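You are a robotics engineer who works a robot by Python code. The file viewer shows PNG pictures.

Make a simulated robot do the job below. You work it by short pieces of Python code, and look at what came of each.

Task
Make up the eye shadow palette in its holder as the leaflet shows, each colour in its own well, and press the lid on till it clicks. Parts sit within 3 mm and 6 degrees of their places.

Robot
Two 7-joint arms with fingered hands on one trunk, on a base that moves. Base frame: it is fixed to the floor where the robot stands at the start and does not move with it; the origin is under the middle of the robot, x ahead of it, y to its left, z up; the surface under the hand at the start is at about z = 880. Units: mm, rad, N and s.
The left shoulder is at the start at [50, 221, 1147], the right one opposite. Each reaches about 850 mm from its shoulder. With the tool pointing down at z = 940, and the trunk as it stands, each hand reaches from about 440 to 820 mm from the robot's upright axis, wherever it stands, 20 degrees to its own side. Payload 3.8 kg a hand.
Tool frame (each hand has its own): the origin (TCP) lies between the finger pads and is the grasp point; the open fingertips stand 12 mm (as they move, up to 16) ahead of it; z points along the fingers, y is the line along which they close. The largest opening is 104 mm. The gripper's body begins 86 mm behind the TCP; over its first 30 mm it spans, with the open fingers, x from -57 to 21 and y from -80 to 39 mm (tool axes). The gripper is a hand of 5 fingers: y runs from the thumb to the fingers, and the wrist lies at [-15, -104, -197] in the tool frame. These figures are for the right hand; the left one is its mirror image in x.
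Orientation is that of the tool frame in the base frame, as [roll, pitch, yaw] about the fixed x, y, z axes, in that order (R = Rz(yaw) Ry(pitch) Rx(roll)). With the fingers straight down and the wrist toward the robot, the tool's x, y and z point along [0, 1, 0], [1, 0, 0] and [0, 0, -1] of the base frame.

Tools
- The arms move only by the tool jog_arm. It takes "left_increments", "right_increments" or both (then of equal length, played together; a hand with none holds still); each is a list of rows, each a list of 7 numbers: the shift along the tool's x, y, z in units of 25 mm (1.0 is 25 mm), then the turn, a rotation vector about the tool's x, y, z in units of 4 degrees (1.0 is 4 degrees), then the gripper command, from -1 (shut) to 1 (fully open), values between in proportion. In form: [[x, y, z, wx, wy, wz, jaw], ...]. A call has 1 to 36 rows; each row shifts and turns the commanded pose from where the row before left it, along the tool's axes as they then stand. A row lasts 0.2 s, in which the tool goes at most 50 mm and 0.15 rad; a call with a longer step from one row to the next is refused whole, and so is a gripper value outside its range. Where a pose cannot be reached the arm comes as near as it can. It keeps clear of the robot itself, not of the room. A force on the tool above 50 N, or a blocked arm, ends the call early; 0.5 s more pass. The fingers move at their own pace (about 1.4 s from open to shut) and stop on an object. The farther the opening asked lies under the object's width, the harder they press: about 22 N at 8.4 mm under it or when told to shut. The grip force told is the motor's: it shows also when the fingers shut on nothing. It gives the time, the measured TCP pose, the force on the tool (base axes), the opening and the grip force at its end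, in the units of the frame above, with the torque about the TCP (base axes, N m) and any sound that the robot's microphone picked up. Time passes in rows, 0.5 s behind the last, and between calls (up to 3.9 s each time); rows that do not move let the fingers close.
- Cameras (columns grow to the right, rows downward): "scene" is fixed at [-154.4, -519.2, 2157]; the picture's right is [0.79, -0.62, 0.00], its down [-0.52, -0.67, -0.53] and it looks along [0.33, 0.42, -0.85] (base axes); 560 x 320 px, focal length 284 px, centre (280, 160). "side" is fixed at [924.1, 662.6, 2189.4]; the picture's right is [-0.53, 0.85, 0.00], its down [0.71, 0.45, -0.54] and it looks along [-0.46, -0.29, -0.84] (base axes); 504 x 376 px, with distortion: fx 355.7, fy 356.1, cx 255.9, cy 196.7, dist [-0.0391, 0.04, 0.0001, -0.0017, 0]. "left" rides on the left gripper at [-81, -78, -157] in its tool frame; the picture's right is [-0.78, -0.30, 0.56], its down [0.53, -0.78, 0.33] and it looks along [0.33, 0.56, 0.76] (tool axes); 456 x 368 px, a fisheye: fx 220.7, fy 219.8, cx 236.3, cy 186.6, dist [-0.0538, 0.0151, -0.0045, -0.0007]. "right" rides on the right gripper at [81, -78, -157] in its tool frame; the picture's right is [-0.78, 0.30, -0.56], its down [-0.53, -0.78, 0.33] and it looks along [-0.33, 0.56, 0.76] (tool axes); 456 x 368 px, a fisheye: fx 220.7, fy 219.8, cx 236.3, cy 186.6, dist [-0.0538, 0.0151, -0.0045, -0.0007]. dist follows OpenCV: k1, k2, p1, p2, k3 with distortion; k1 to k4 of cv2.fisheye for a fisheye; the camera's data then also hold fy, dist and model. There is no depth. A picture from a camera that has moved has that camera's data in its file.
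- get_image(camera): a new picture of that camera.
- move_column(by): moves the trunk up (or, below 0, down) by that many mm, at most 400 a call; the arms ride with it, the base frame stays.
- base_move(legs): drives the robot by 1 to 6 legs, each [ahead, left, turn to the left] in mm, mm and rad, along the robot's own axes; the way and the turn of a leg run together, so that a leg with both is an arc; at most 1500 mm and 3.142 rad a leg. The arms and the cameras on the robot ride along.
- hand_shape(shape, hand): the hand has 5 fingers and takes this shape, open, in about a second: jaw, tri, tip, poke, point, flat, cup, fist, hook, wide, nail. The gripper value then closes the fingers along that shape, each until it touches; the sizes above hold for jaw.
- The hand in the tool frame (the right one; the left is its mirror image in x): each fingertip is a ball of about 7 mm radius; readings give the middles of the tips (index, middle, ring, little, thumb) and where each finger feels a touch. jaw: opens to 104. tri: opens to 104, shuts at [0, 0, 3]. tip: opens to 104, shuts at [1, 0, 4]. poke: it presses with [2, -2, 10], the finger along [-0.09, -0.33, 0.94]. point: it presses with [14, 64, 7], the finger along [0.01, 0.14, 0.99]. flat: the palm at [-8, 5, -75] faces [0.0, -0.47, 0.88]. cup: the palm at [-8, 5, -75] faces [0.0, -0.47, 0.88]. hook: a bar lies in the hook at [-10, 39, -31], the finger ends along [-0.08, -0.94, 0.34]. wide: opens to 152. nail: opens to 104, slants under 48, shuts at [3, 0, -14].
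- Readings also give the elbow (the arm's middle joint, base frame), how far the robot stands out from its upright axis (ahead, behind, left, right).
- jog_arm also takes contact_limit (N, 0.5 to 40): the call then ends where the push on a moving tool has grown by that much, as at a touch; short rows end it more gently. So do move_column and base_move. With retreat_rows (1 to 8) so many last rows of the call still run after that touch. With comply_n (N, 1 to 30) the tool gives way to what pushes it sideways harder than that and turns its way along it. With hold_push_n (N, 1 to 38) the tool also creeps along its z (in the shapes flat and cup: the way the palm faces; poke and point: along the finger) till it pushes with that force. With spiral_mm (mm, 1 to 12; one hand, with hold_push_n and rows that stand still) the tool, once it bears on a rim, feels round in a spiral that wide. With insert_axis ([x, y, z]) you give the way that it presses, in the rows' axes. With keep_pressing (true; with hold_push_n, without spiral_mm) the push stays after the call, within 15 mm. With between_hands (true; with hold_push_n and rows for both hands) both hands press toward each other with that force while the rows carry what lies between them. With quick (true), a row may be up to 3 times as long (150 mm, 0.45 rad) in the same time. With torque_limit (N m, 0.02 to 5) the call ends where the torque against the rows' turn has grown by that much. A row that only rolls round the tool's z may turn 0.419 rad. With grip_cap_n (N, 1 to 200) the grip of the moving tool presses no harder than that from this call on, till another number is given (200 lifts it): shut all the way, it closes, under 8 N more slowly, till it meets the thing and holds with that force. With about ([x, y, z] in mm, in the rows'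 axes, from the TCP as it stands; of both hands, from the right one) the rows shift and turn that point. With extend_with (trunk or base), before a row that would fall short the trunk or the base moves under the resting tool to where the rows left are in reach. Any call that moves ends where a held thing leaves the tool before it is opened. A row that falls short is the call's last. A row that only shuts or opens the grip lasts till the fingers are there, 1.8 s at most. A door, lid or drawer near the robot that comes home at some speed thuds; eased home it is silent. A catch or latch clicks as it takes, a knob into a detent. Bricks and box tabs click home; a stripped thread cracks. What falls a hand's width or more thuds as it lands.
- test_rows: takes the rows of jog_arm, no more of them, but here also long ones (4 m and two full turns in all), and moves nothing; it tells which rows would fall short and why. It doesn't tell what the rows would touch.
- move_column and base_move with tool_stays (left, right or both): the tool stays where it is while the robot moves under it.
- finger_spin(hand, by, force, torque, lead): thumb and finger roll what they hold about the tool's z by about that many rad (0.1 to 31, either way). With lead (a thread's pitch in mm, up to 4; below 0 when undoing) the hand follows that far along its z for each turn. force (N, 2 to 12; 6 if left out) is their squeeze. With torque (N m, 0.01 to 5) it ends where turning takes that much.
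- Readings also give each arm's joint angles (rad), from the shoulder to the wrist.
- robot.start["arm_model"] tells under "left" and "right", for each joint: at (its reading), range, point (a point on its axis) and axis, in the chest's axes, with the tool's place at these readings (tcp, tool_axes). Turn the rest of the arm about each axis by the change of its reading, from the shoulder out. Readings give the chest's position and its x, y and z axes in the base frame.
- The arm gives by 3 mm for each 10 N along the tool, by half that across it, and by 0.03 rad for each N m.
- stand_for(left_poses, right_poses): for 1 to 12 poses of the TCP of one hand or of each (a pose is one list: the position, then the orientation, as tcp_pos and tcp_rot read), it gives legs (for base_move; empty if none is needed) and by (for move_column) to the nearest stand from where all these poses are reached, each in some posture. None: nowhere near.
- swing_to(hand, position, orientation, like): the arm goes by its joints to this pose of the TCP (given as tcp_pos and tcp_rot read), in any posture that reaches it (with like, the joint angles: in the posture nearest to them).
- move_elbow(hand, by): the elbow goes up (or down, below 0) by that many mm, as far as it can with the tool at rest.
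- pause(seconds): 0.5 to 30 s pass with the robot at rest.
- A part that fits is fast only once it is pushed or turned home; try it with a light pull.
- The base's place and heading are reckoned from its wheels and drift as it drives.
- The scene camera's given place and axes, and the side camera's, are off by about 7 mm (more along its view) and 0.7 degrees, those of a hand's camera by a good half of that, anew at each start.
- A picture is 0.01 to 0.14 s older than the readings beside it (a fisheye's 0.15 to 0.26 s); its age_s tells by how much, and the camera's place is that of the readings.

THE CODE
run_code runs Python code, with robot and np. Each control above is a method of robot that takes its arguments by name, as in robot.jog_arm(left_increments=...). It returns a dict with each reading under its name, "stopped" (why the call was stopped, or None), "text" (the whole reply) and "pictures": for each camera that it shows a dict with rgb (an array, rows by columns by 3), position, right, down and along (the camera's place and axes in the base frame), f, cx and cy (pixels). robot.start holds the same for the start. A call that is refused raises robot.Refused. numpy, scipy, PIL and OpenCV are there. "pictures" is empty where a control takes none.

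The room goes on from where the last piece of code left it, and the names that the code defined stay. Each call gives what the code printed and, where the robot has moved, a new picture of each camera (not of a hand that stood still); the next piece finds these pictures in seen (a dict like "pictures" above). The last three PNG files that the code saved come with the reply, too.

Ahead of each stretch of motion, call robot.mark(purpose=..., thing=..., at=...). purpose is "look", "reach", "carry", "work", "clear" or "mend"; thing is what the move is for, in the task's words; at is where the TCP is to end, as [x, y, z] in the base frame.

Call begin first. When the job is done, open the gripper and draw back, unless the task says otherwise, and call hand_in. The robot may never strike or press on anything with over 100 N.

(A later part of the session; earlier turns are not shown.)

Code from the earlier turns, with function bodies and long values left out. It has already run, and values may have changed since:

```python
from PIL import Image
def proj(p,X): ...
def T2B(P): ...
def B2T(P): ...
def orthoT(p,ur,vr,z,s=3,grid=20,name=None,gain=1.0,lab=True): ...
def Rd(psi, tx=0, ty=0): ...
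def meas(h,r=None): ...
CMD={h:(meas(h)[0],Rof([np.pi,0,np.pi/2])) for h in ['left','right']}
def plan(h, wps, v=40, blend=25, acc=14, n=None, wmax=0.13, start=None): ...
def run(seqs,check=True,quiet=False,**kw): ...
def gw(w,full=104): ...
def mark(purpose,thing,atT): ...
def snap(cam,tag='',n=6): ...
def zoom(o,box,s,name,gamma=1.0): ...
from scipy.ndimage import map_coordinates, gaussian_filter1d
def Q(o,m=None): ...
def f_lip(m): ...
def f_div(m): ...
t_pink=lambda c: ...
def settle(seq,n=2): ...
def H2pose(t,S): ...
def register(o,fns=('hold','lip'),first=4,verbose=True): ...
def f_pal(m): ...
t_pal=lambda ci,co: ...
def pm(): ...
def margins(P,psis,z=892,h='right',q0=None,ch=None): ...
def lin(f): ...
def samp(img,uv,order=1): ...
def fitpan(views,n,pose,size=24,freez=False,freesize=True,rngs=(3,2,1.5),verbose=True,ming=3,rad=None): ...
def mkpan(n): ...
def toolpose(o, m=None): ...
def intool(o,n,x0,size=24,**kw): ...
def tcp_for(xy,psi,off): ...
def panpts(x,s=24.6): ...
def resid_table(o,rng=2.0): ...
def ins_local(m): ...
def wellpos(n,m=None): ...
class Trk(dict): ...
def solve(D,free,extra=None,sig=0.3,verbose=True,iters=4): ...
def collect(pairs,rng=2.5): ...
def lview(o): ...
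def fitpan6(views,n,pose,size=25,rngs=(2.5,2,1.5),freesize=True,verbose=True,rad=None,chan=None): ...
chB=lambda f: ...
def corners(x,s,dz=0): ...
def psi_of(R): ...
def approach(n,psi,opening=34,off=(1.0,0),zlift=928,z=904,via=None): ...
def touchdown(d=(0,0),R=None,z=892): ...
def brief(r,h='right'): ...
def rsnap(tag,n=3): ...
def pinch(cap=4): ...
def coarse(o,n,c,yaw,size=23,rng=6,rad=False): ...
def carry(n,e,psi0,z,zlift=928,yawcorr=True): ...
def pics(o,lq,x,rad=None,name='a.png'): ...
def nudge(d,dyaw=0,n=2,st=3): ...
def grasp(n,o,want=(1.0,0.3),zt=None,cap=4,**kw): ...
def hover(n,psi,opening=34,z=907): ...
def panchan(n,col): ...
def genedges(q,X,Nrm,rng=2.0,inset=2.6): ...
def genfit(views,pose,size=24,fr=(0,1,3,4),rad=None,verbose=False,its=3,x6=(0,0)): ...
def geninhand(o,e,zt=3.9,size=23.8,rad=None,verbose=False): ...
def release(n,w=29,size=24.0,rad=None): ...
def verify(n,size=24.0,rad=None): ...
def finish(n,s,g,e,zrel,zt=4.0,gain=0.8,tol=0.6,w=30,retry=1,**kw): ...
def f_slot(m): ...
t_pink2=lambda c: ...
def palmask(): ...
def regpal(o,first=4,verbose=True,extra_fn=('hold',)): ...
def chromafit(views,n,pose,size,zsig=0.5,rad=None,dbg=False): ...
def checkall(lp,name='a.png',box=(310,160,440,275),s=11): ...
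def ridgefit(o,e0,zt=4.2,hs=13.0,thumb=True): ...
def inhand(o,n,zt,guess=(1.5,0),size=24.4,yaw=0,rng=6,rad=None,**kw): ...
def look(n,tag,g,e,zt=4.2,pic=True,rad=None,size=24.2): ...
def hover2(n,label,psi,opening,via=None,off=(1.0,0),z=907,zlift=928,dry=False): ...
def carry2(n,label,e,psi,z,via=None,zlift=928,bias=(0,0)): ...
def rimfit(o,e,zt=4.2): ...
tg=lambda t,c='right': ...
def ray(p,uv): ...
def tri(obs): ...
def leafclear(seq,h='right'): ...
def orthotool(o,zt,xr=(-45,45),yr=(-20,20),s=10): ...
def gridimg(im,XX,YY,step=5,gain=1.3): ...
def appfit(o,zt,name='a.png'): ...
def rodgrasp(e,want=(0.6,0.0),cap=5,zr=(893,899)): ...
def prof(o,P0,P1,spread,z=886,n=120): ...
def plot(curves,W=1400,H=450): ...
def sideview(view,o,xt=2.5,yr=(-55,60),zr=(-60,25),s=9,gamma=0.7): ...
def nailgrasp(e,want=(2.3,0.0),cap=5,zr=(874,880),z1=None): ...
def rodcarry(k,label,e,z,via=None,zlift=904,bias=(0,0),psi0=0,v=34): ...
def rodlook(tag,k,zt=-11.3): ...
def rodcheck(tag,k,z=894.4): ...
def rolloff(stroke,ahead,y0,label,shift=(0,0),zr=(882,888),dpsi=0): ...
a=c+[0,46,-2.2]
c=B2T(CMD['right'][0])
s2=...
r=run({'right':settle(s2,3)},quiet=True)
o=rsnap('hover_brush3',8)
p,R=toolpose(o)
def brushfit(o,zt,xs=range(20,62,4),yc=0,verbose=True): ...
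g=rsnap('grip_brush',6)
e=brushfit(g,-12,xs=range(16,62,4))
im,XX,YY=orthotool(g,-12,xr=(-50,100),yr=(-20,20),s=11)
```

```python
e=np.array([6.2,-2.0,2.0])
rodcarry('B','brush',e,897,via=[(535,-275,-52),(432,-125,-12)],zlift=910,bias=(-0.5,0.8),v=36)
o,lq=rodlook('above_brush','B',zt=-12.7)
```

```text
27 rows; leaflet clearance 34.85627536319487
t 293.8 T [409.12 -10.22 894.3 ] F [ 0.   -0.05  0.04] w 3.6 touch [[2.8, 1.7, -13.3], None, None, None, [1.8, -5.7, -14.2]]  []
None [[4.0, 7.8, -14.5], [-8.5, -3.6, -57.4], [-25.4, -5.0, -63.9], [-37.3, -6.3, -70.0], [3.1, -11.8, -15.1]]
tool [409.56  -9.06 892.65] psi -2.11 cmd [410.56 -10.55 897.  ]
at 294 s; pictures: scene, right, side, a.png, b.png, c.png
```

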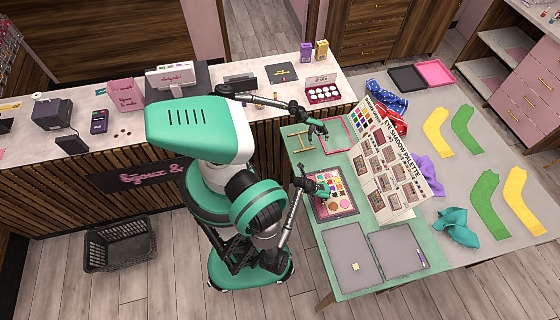

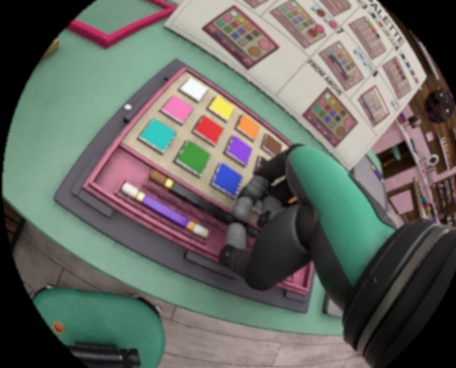

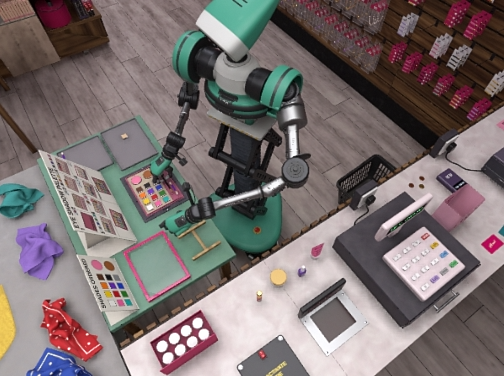

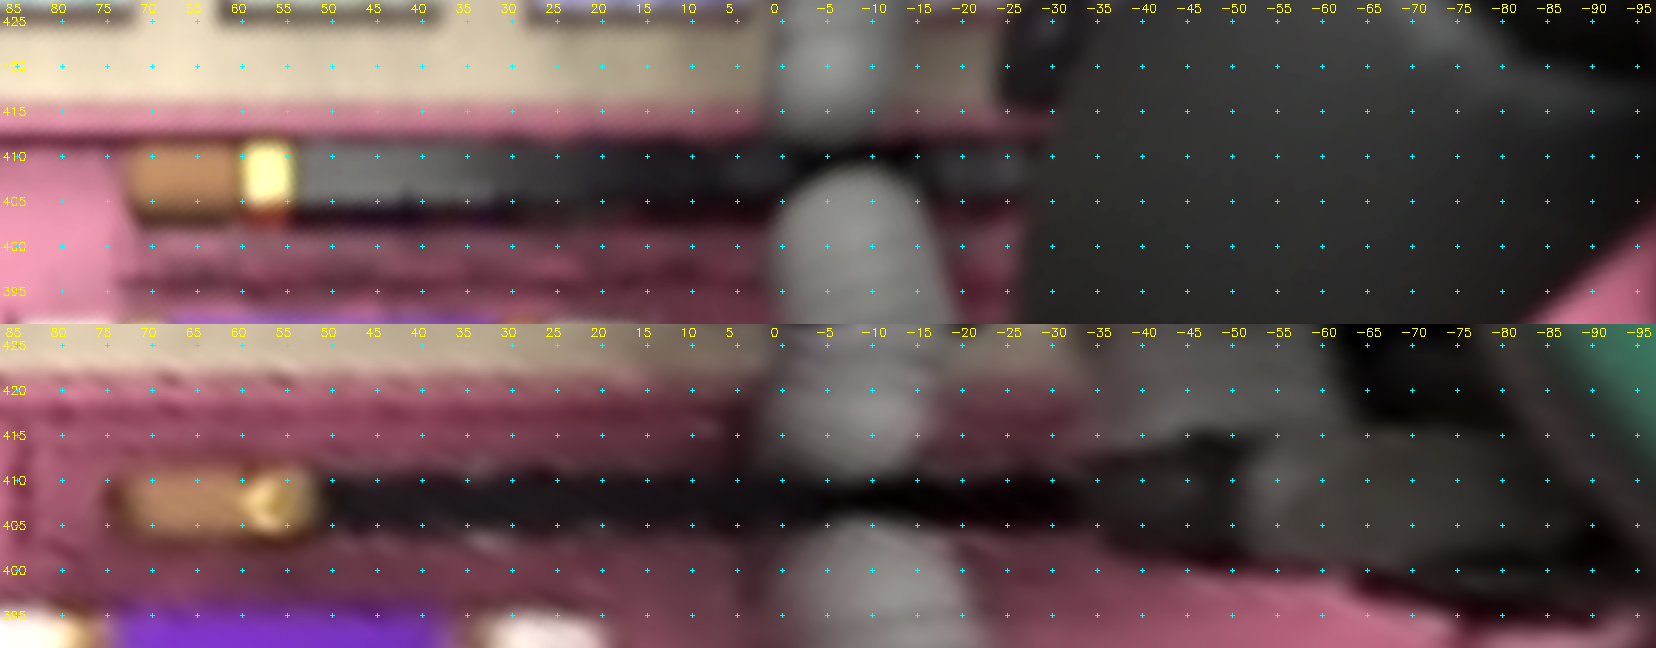

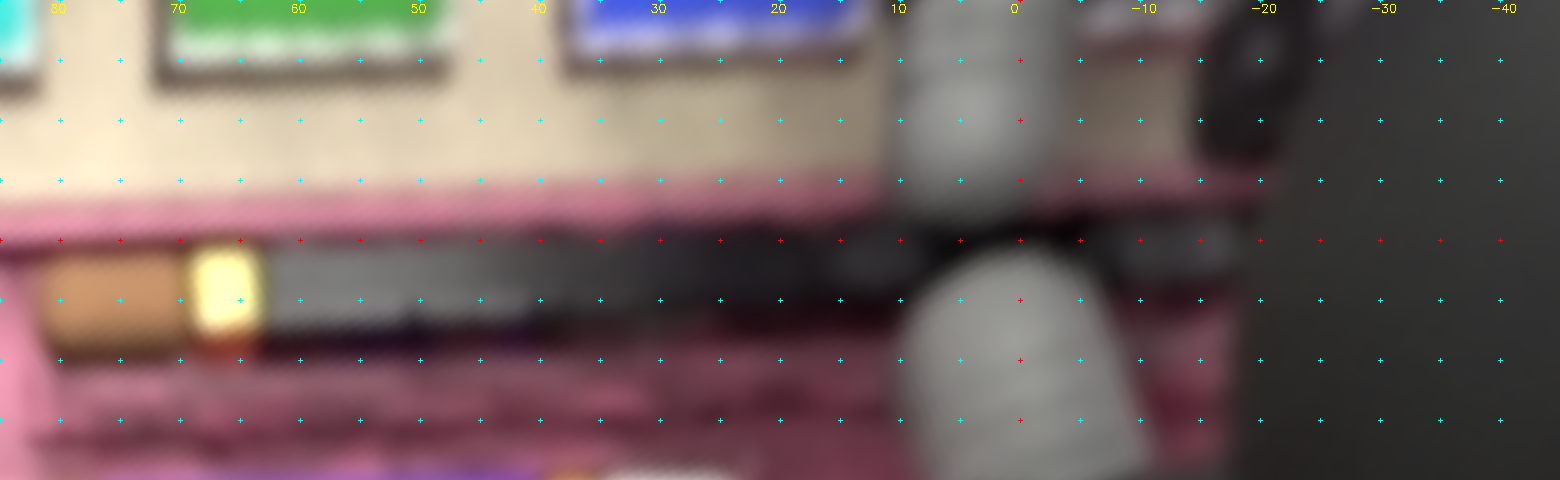

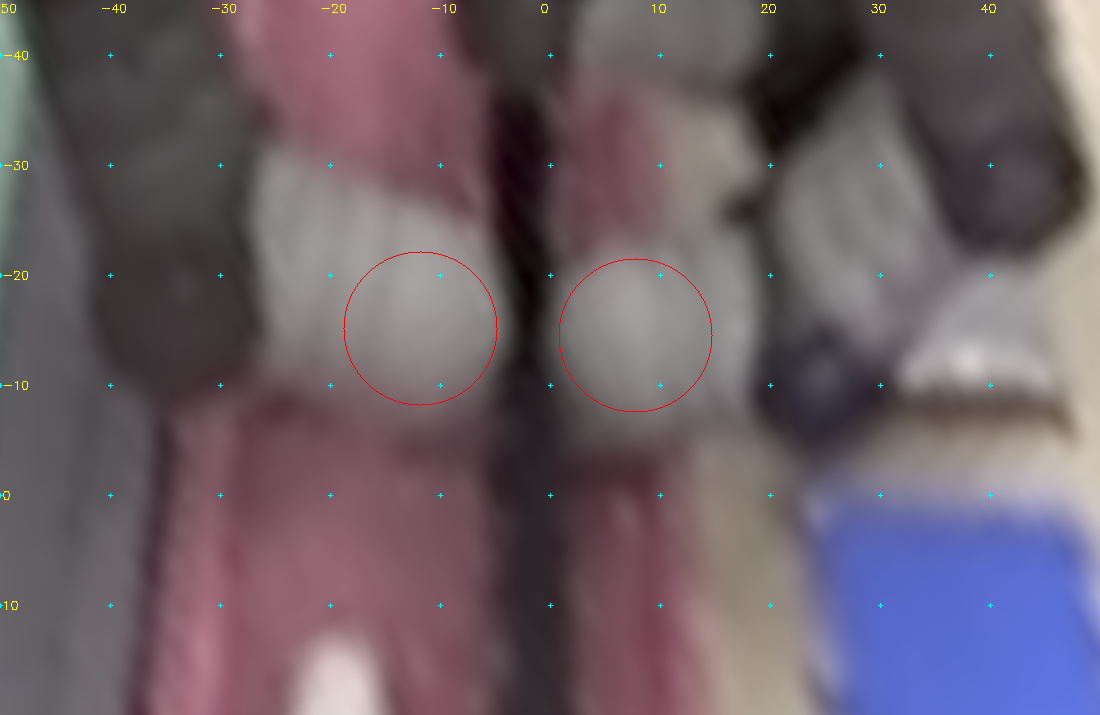

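```python
c=B2T(CMD['right'][0]); Rn=CMD['right'][1]; t=c+[1.6,-2.2,0]
seq=plan('right',[([t[0],t[1],c[2]-0.8],Rn,None),([t[0],t[1],c[2]-2.3],None,None)],v=2.0,acc=2.0,blend=0.5)
r=run({'right':settle(seq,2)},contact_limit=1.8,quiet=True,check=False); brief(r); print(r['stopped'],r['right_fingertips'])
if r['stopped']: CMD['right']=(T2B([t[0],t[1],meas('right')[0][2]]),Rn)
o,lq=rodlook('low_brush','B',zt=-12.7)
```

```text
t 295.0 T [412.26 -13.1  892.7 ] F [ 0.03 -0.13 -0.04] w 3.6 touch [[3.1, 2.1, -12.8], None, None, None, [1.6, -6.0, -14.3]]  []
None [[4.0, 7.8, -14.5], [-8.5, -3.6, -57.4], [-25.4, -5.0, -63.9], [-37.3, -6.3, -70.0], [3.1, -11.8, -15.1]]
tool [411.27 -12.26 890.72] psi -2.08 cmd [412.16 -12.75 894.7 ]
at 295 s; pictures: scene, right, side, a.png, b.png, c.png
```

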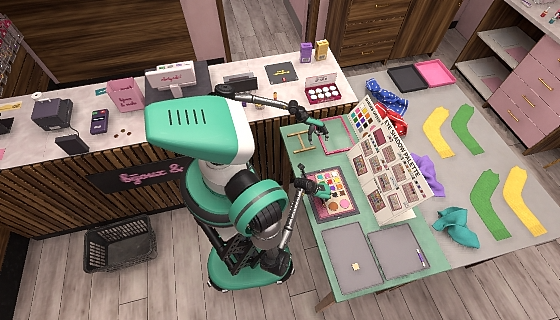

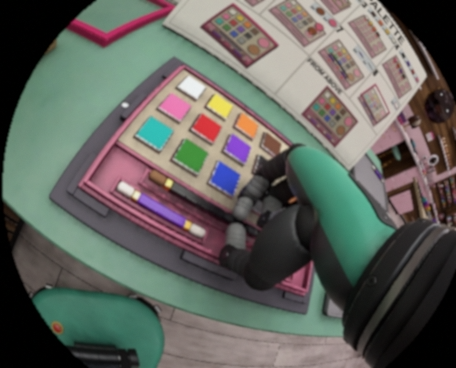

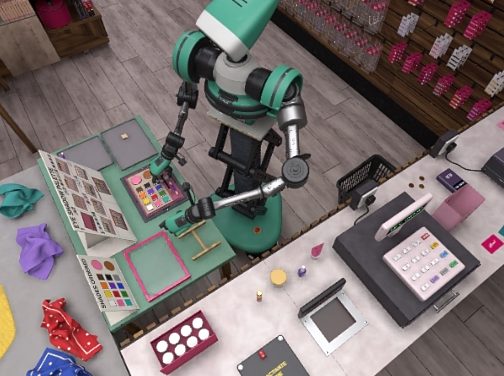

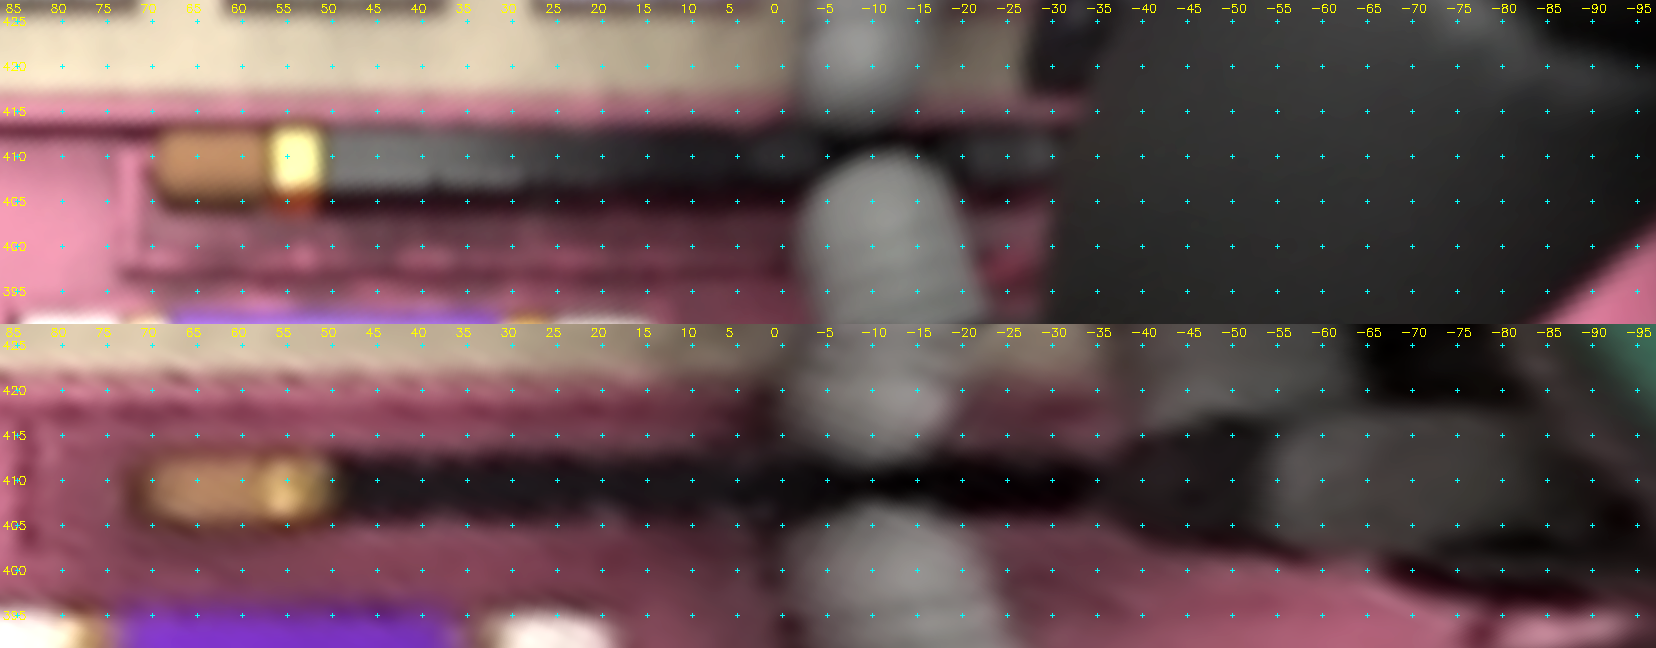

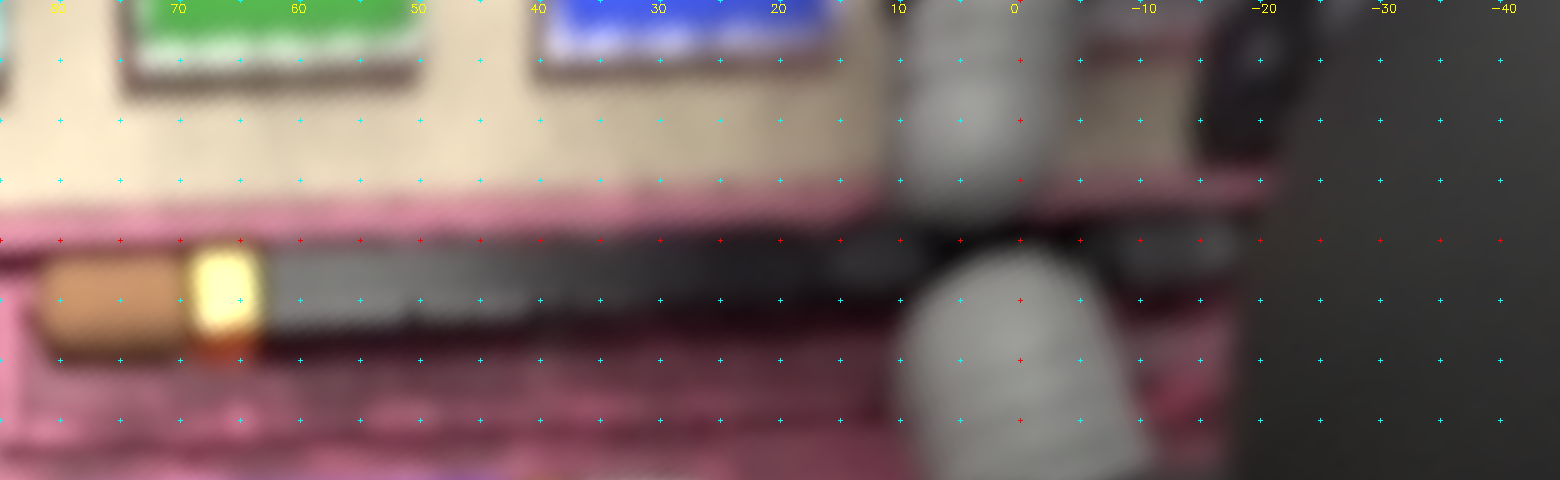

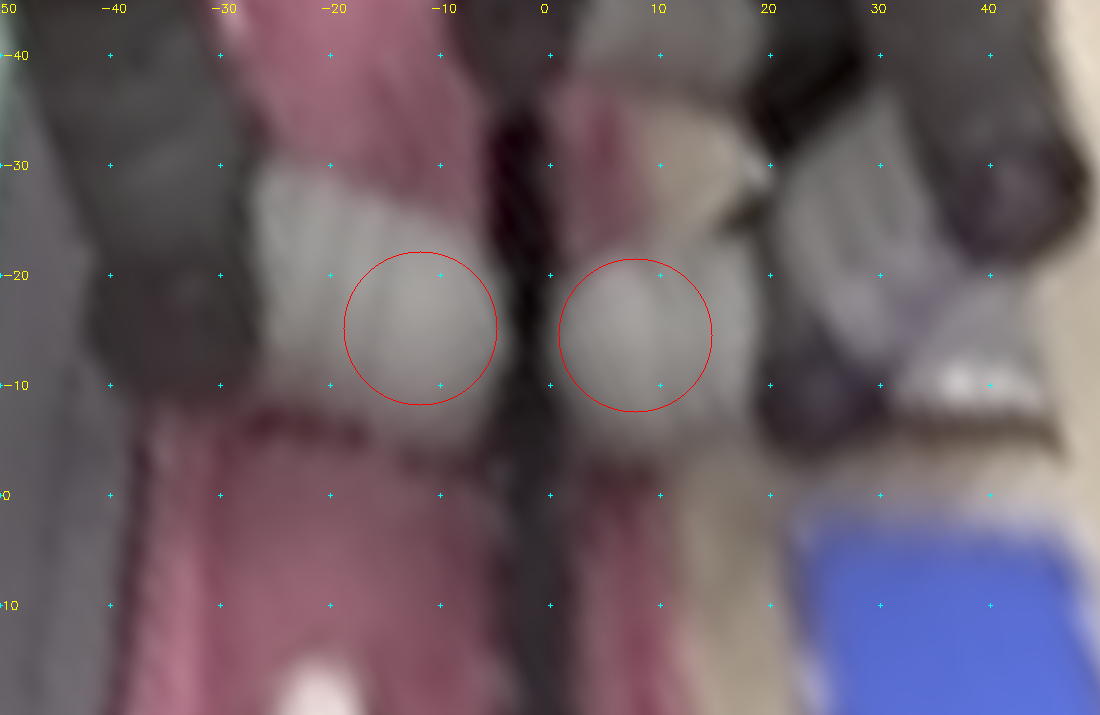

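```python
p,R=CMD['right']; r=run({'right':[(p,R,gw(13))]*3},check=False,quiet=True); brief(r); print(r['right_fingertips'])
o,lq=rodcheck('rel_brush','B')
```

```text
t 296.7 T [412.13 -13.05 892.7 ] F [ 0.17 -0.03 -0.23] w 13.4 touch None  []
[[3.5, 14.5, -12.7], [-8.7, -4.4, -48.4], [-25.1, -6.1, -56.6], [-37.7, -7.1, -62.8], [1.8, -15.4, -14.1]]
at 297 s; pictures: scene, right, side, a.png
```

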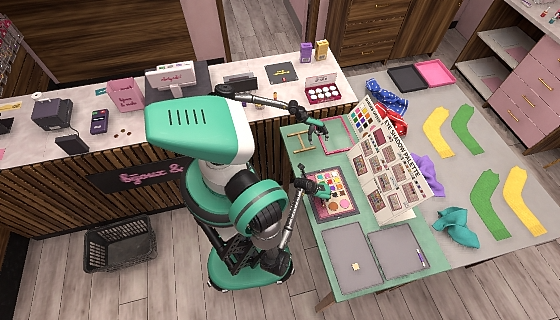

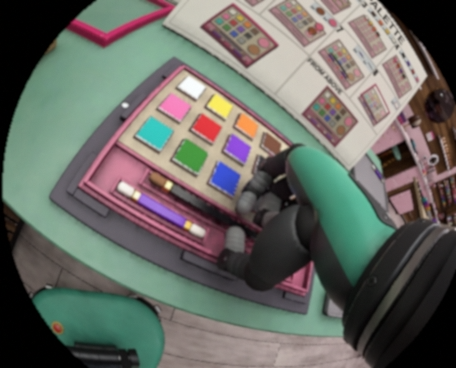

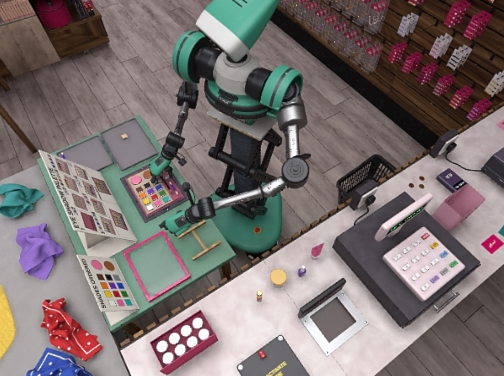

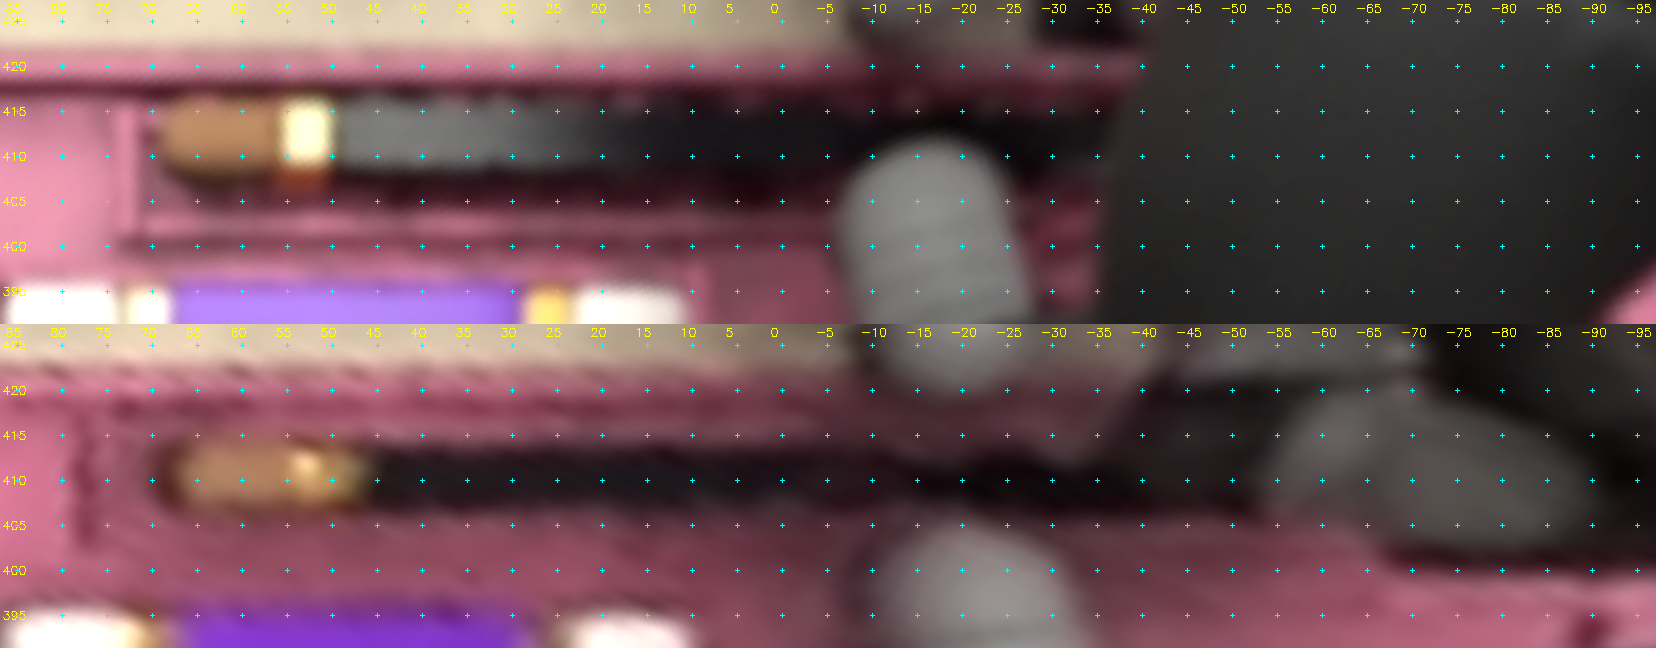

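```python
o,lq=rodcheck('rel_brush2','B')
c=proj(Q(o),T2B([405,50,894])).astype(int); zoom(o,(c[0]-50,c[1]-40,c[0]+70,c[1]+50),12,'b.png',0.8)
c=proj(Q(lq),T2B([405,10,894])).astype(int); zoom(lq,(c[0]-50,c[1]-40,c[0]+55,c[1]+45),14,'c.png',0.8)
```

```text
at 297 s; pictures: a.png, b.png, c.png
```

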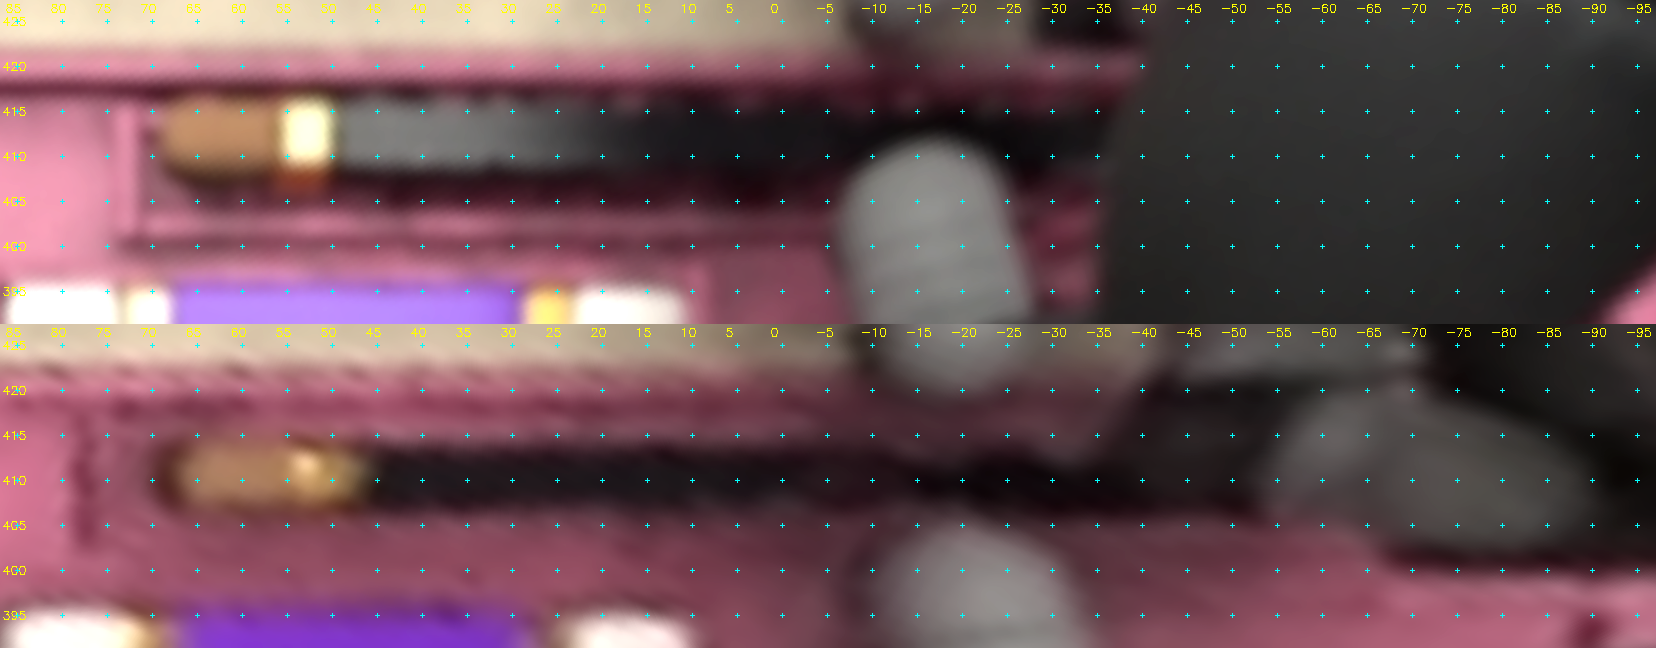

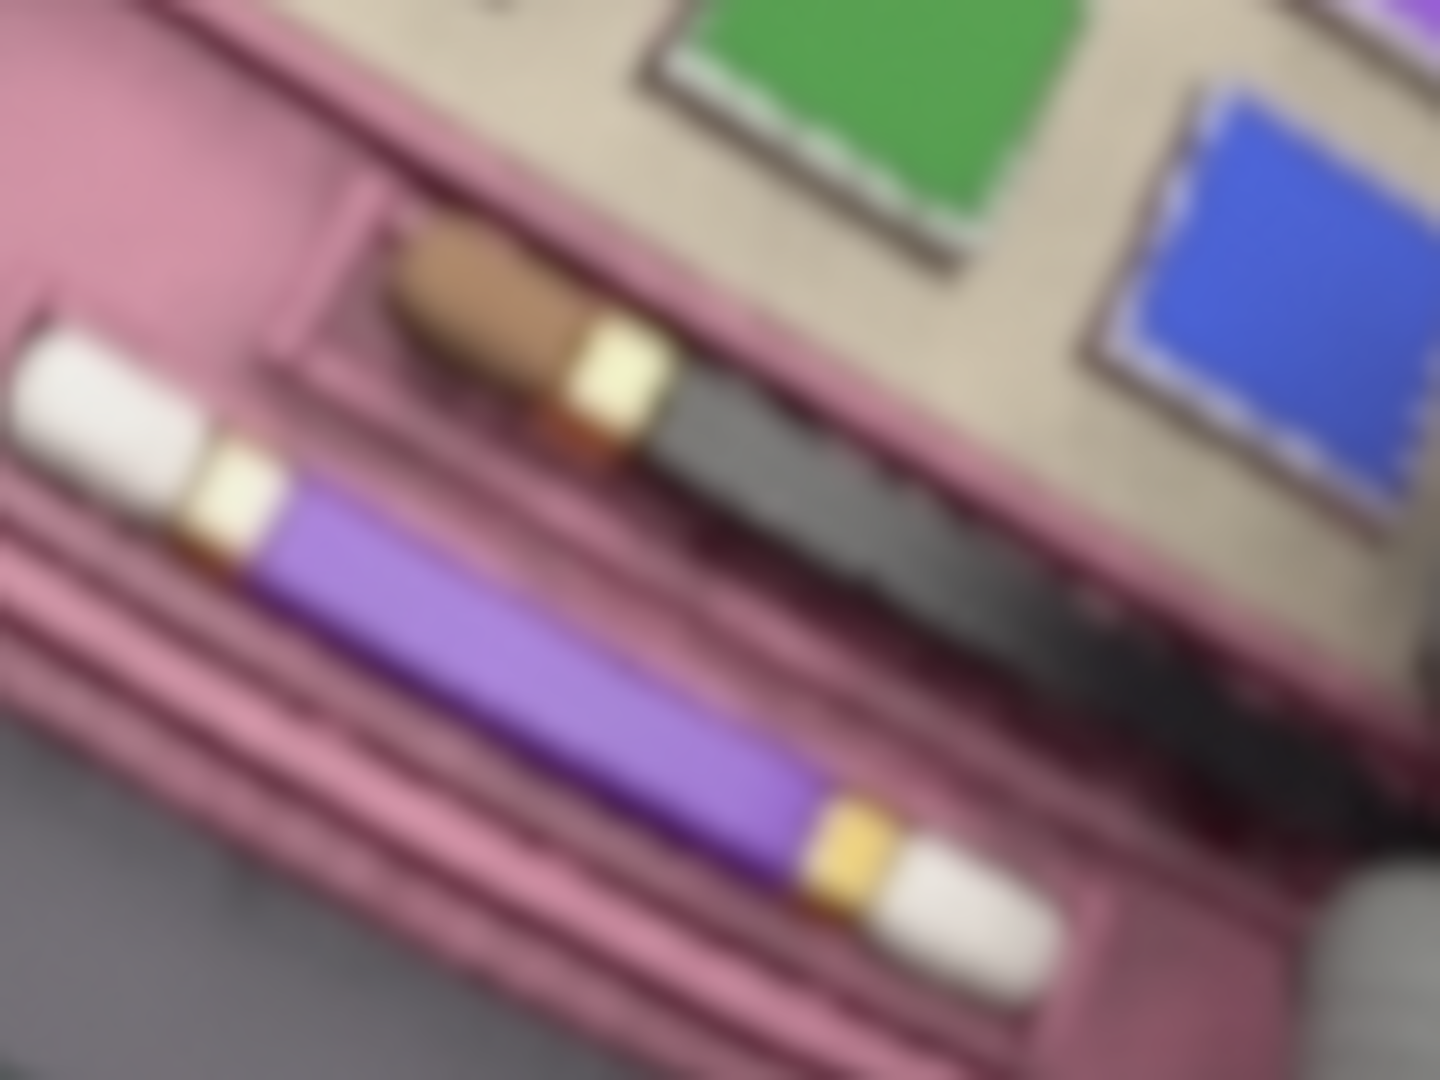

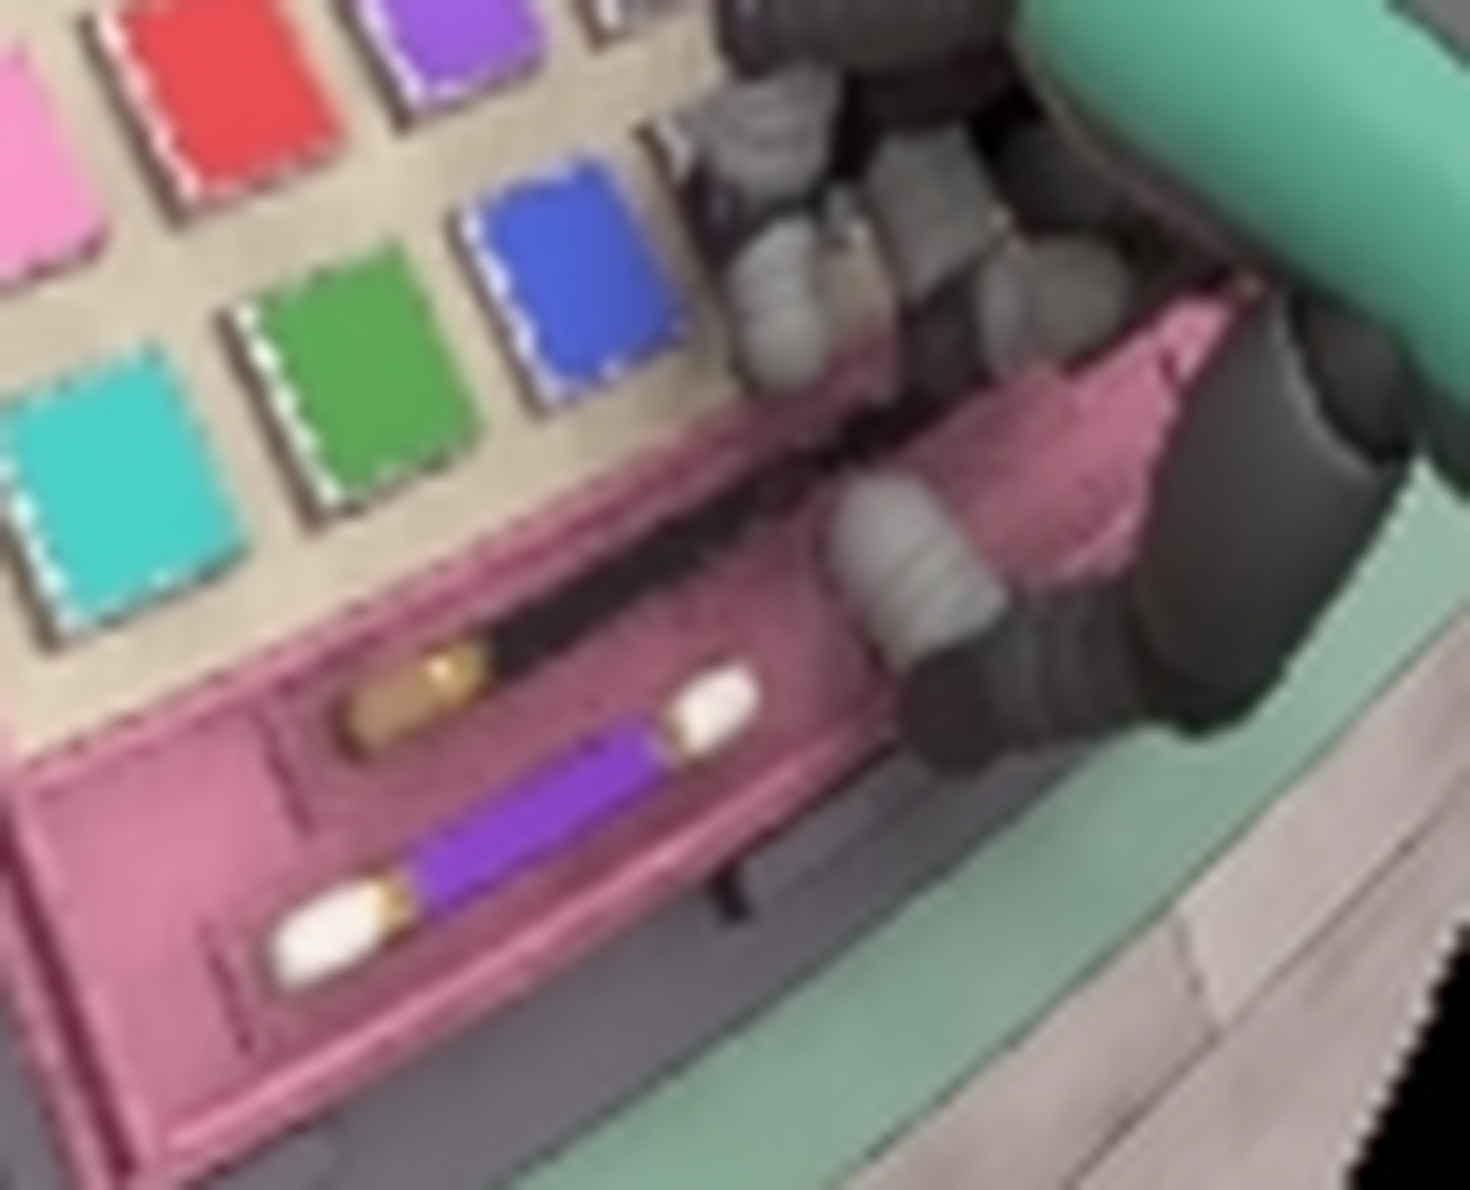

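```python
c=B2T(CMD['right'][0]); t=[738.5,-403.5]; R5=Rd(-3.5,-5)
wps=[([c[0],c[1],914],None,None),([540,-270,922],Rd(-3),gw(14)),([t[0]-30,t[1]+20,918],R5,None),([*t,906],None,None),([*t,892],None,None)]
seq=settle(plan('right',wps,v=44,acc=9,blend=20),3); lc=leafclear(seq); print(len(seq),lc); assert lc>10
mark('reach','applicator',[*t,885]); r=run({'right':seq},quiet=True); brief(r); print(r['right_fingertips'],r['right_joint angles'])
o=rsnap('hover_app2',8); p,R=toolpose(o); print(B2T(p),psi_of(R)); e=appfit(o,p[2]-888.3+0.9,'a.png')
lp=snap('left','brushcheck',12); lview(lp); sc=snap('scene','brushcheck',16); sd=snap('side','brushcheck',16)
Image.fromarray(np.vstack([orthoT(Q(x),(375,427),(-110,100),894.4,s=8,grid=10,gain=1.1) for x in (lp,sc,sd)])).save('b.png')
c=proj(Q(lp),T2B([405,0,894])).astype(int); zoom(lp,(c[0]-52,c[1]-38,c[0]+45,c[1]+45),14,'c.png',0.8)
```

```text
21 38.16331896123512
t 301.1 T [ 738.52 -402.07  889.5 ] F [ 0.1  -0.17  0.  ] w 13.4 touch None  []
[[3.5, 14.5, -12.7], [-7.5, -4.4, -46.8], [-24.7, -7.0, -55.9], [-36.1, -8.3, -61.3], [1.8, -15.4, -14.1]] [0.522, 0.81, 0.0, 0.726, 0.794, -0.71, -0.15]
[ 737.95 -402.48  890.29] -3.6591564706280173
handle centre 4.29 6.75 len 37.0 width 10.6 yaw 1.65
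at 301 s; pictures: scene, right, side, a.png, b.png, c.png
```

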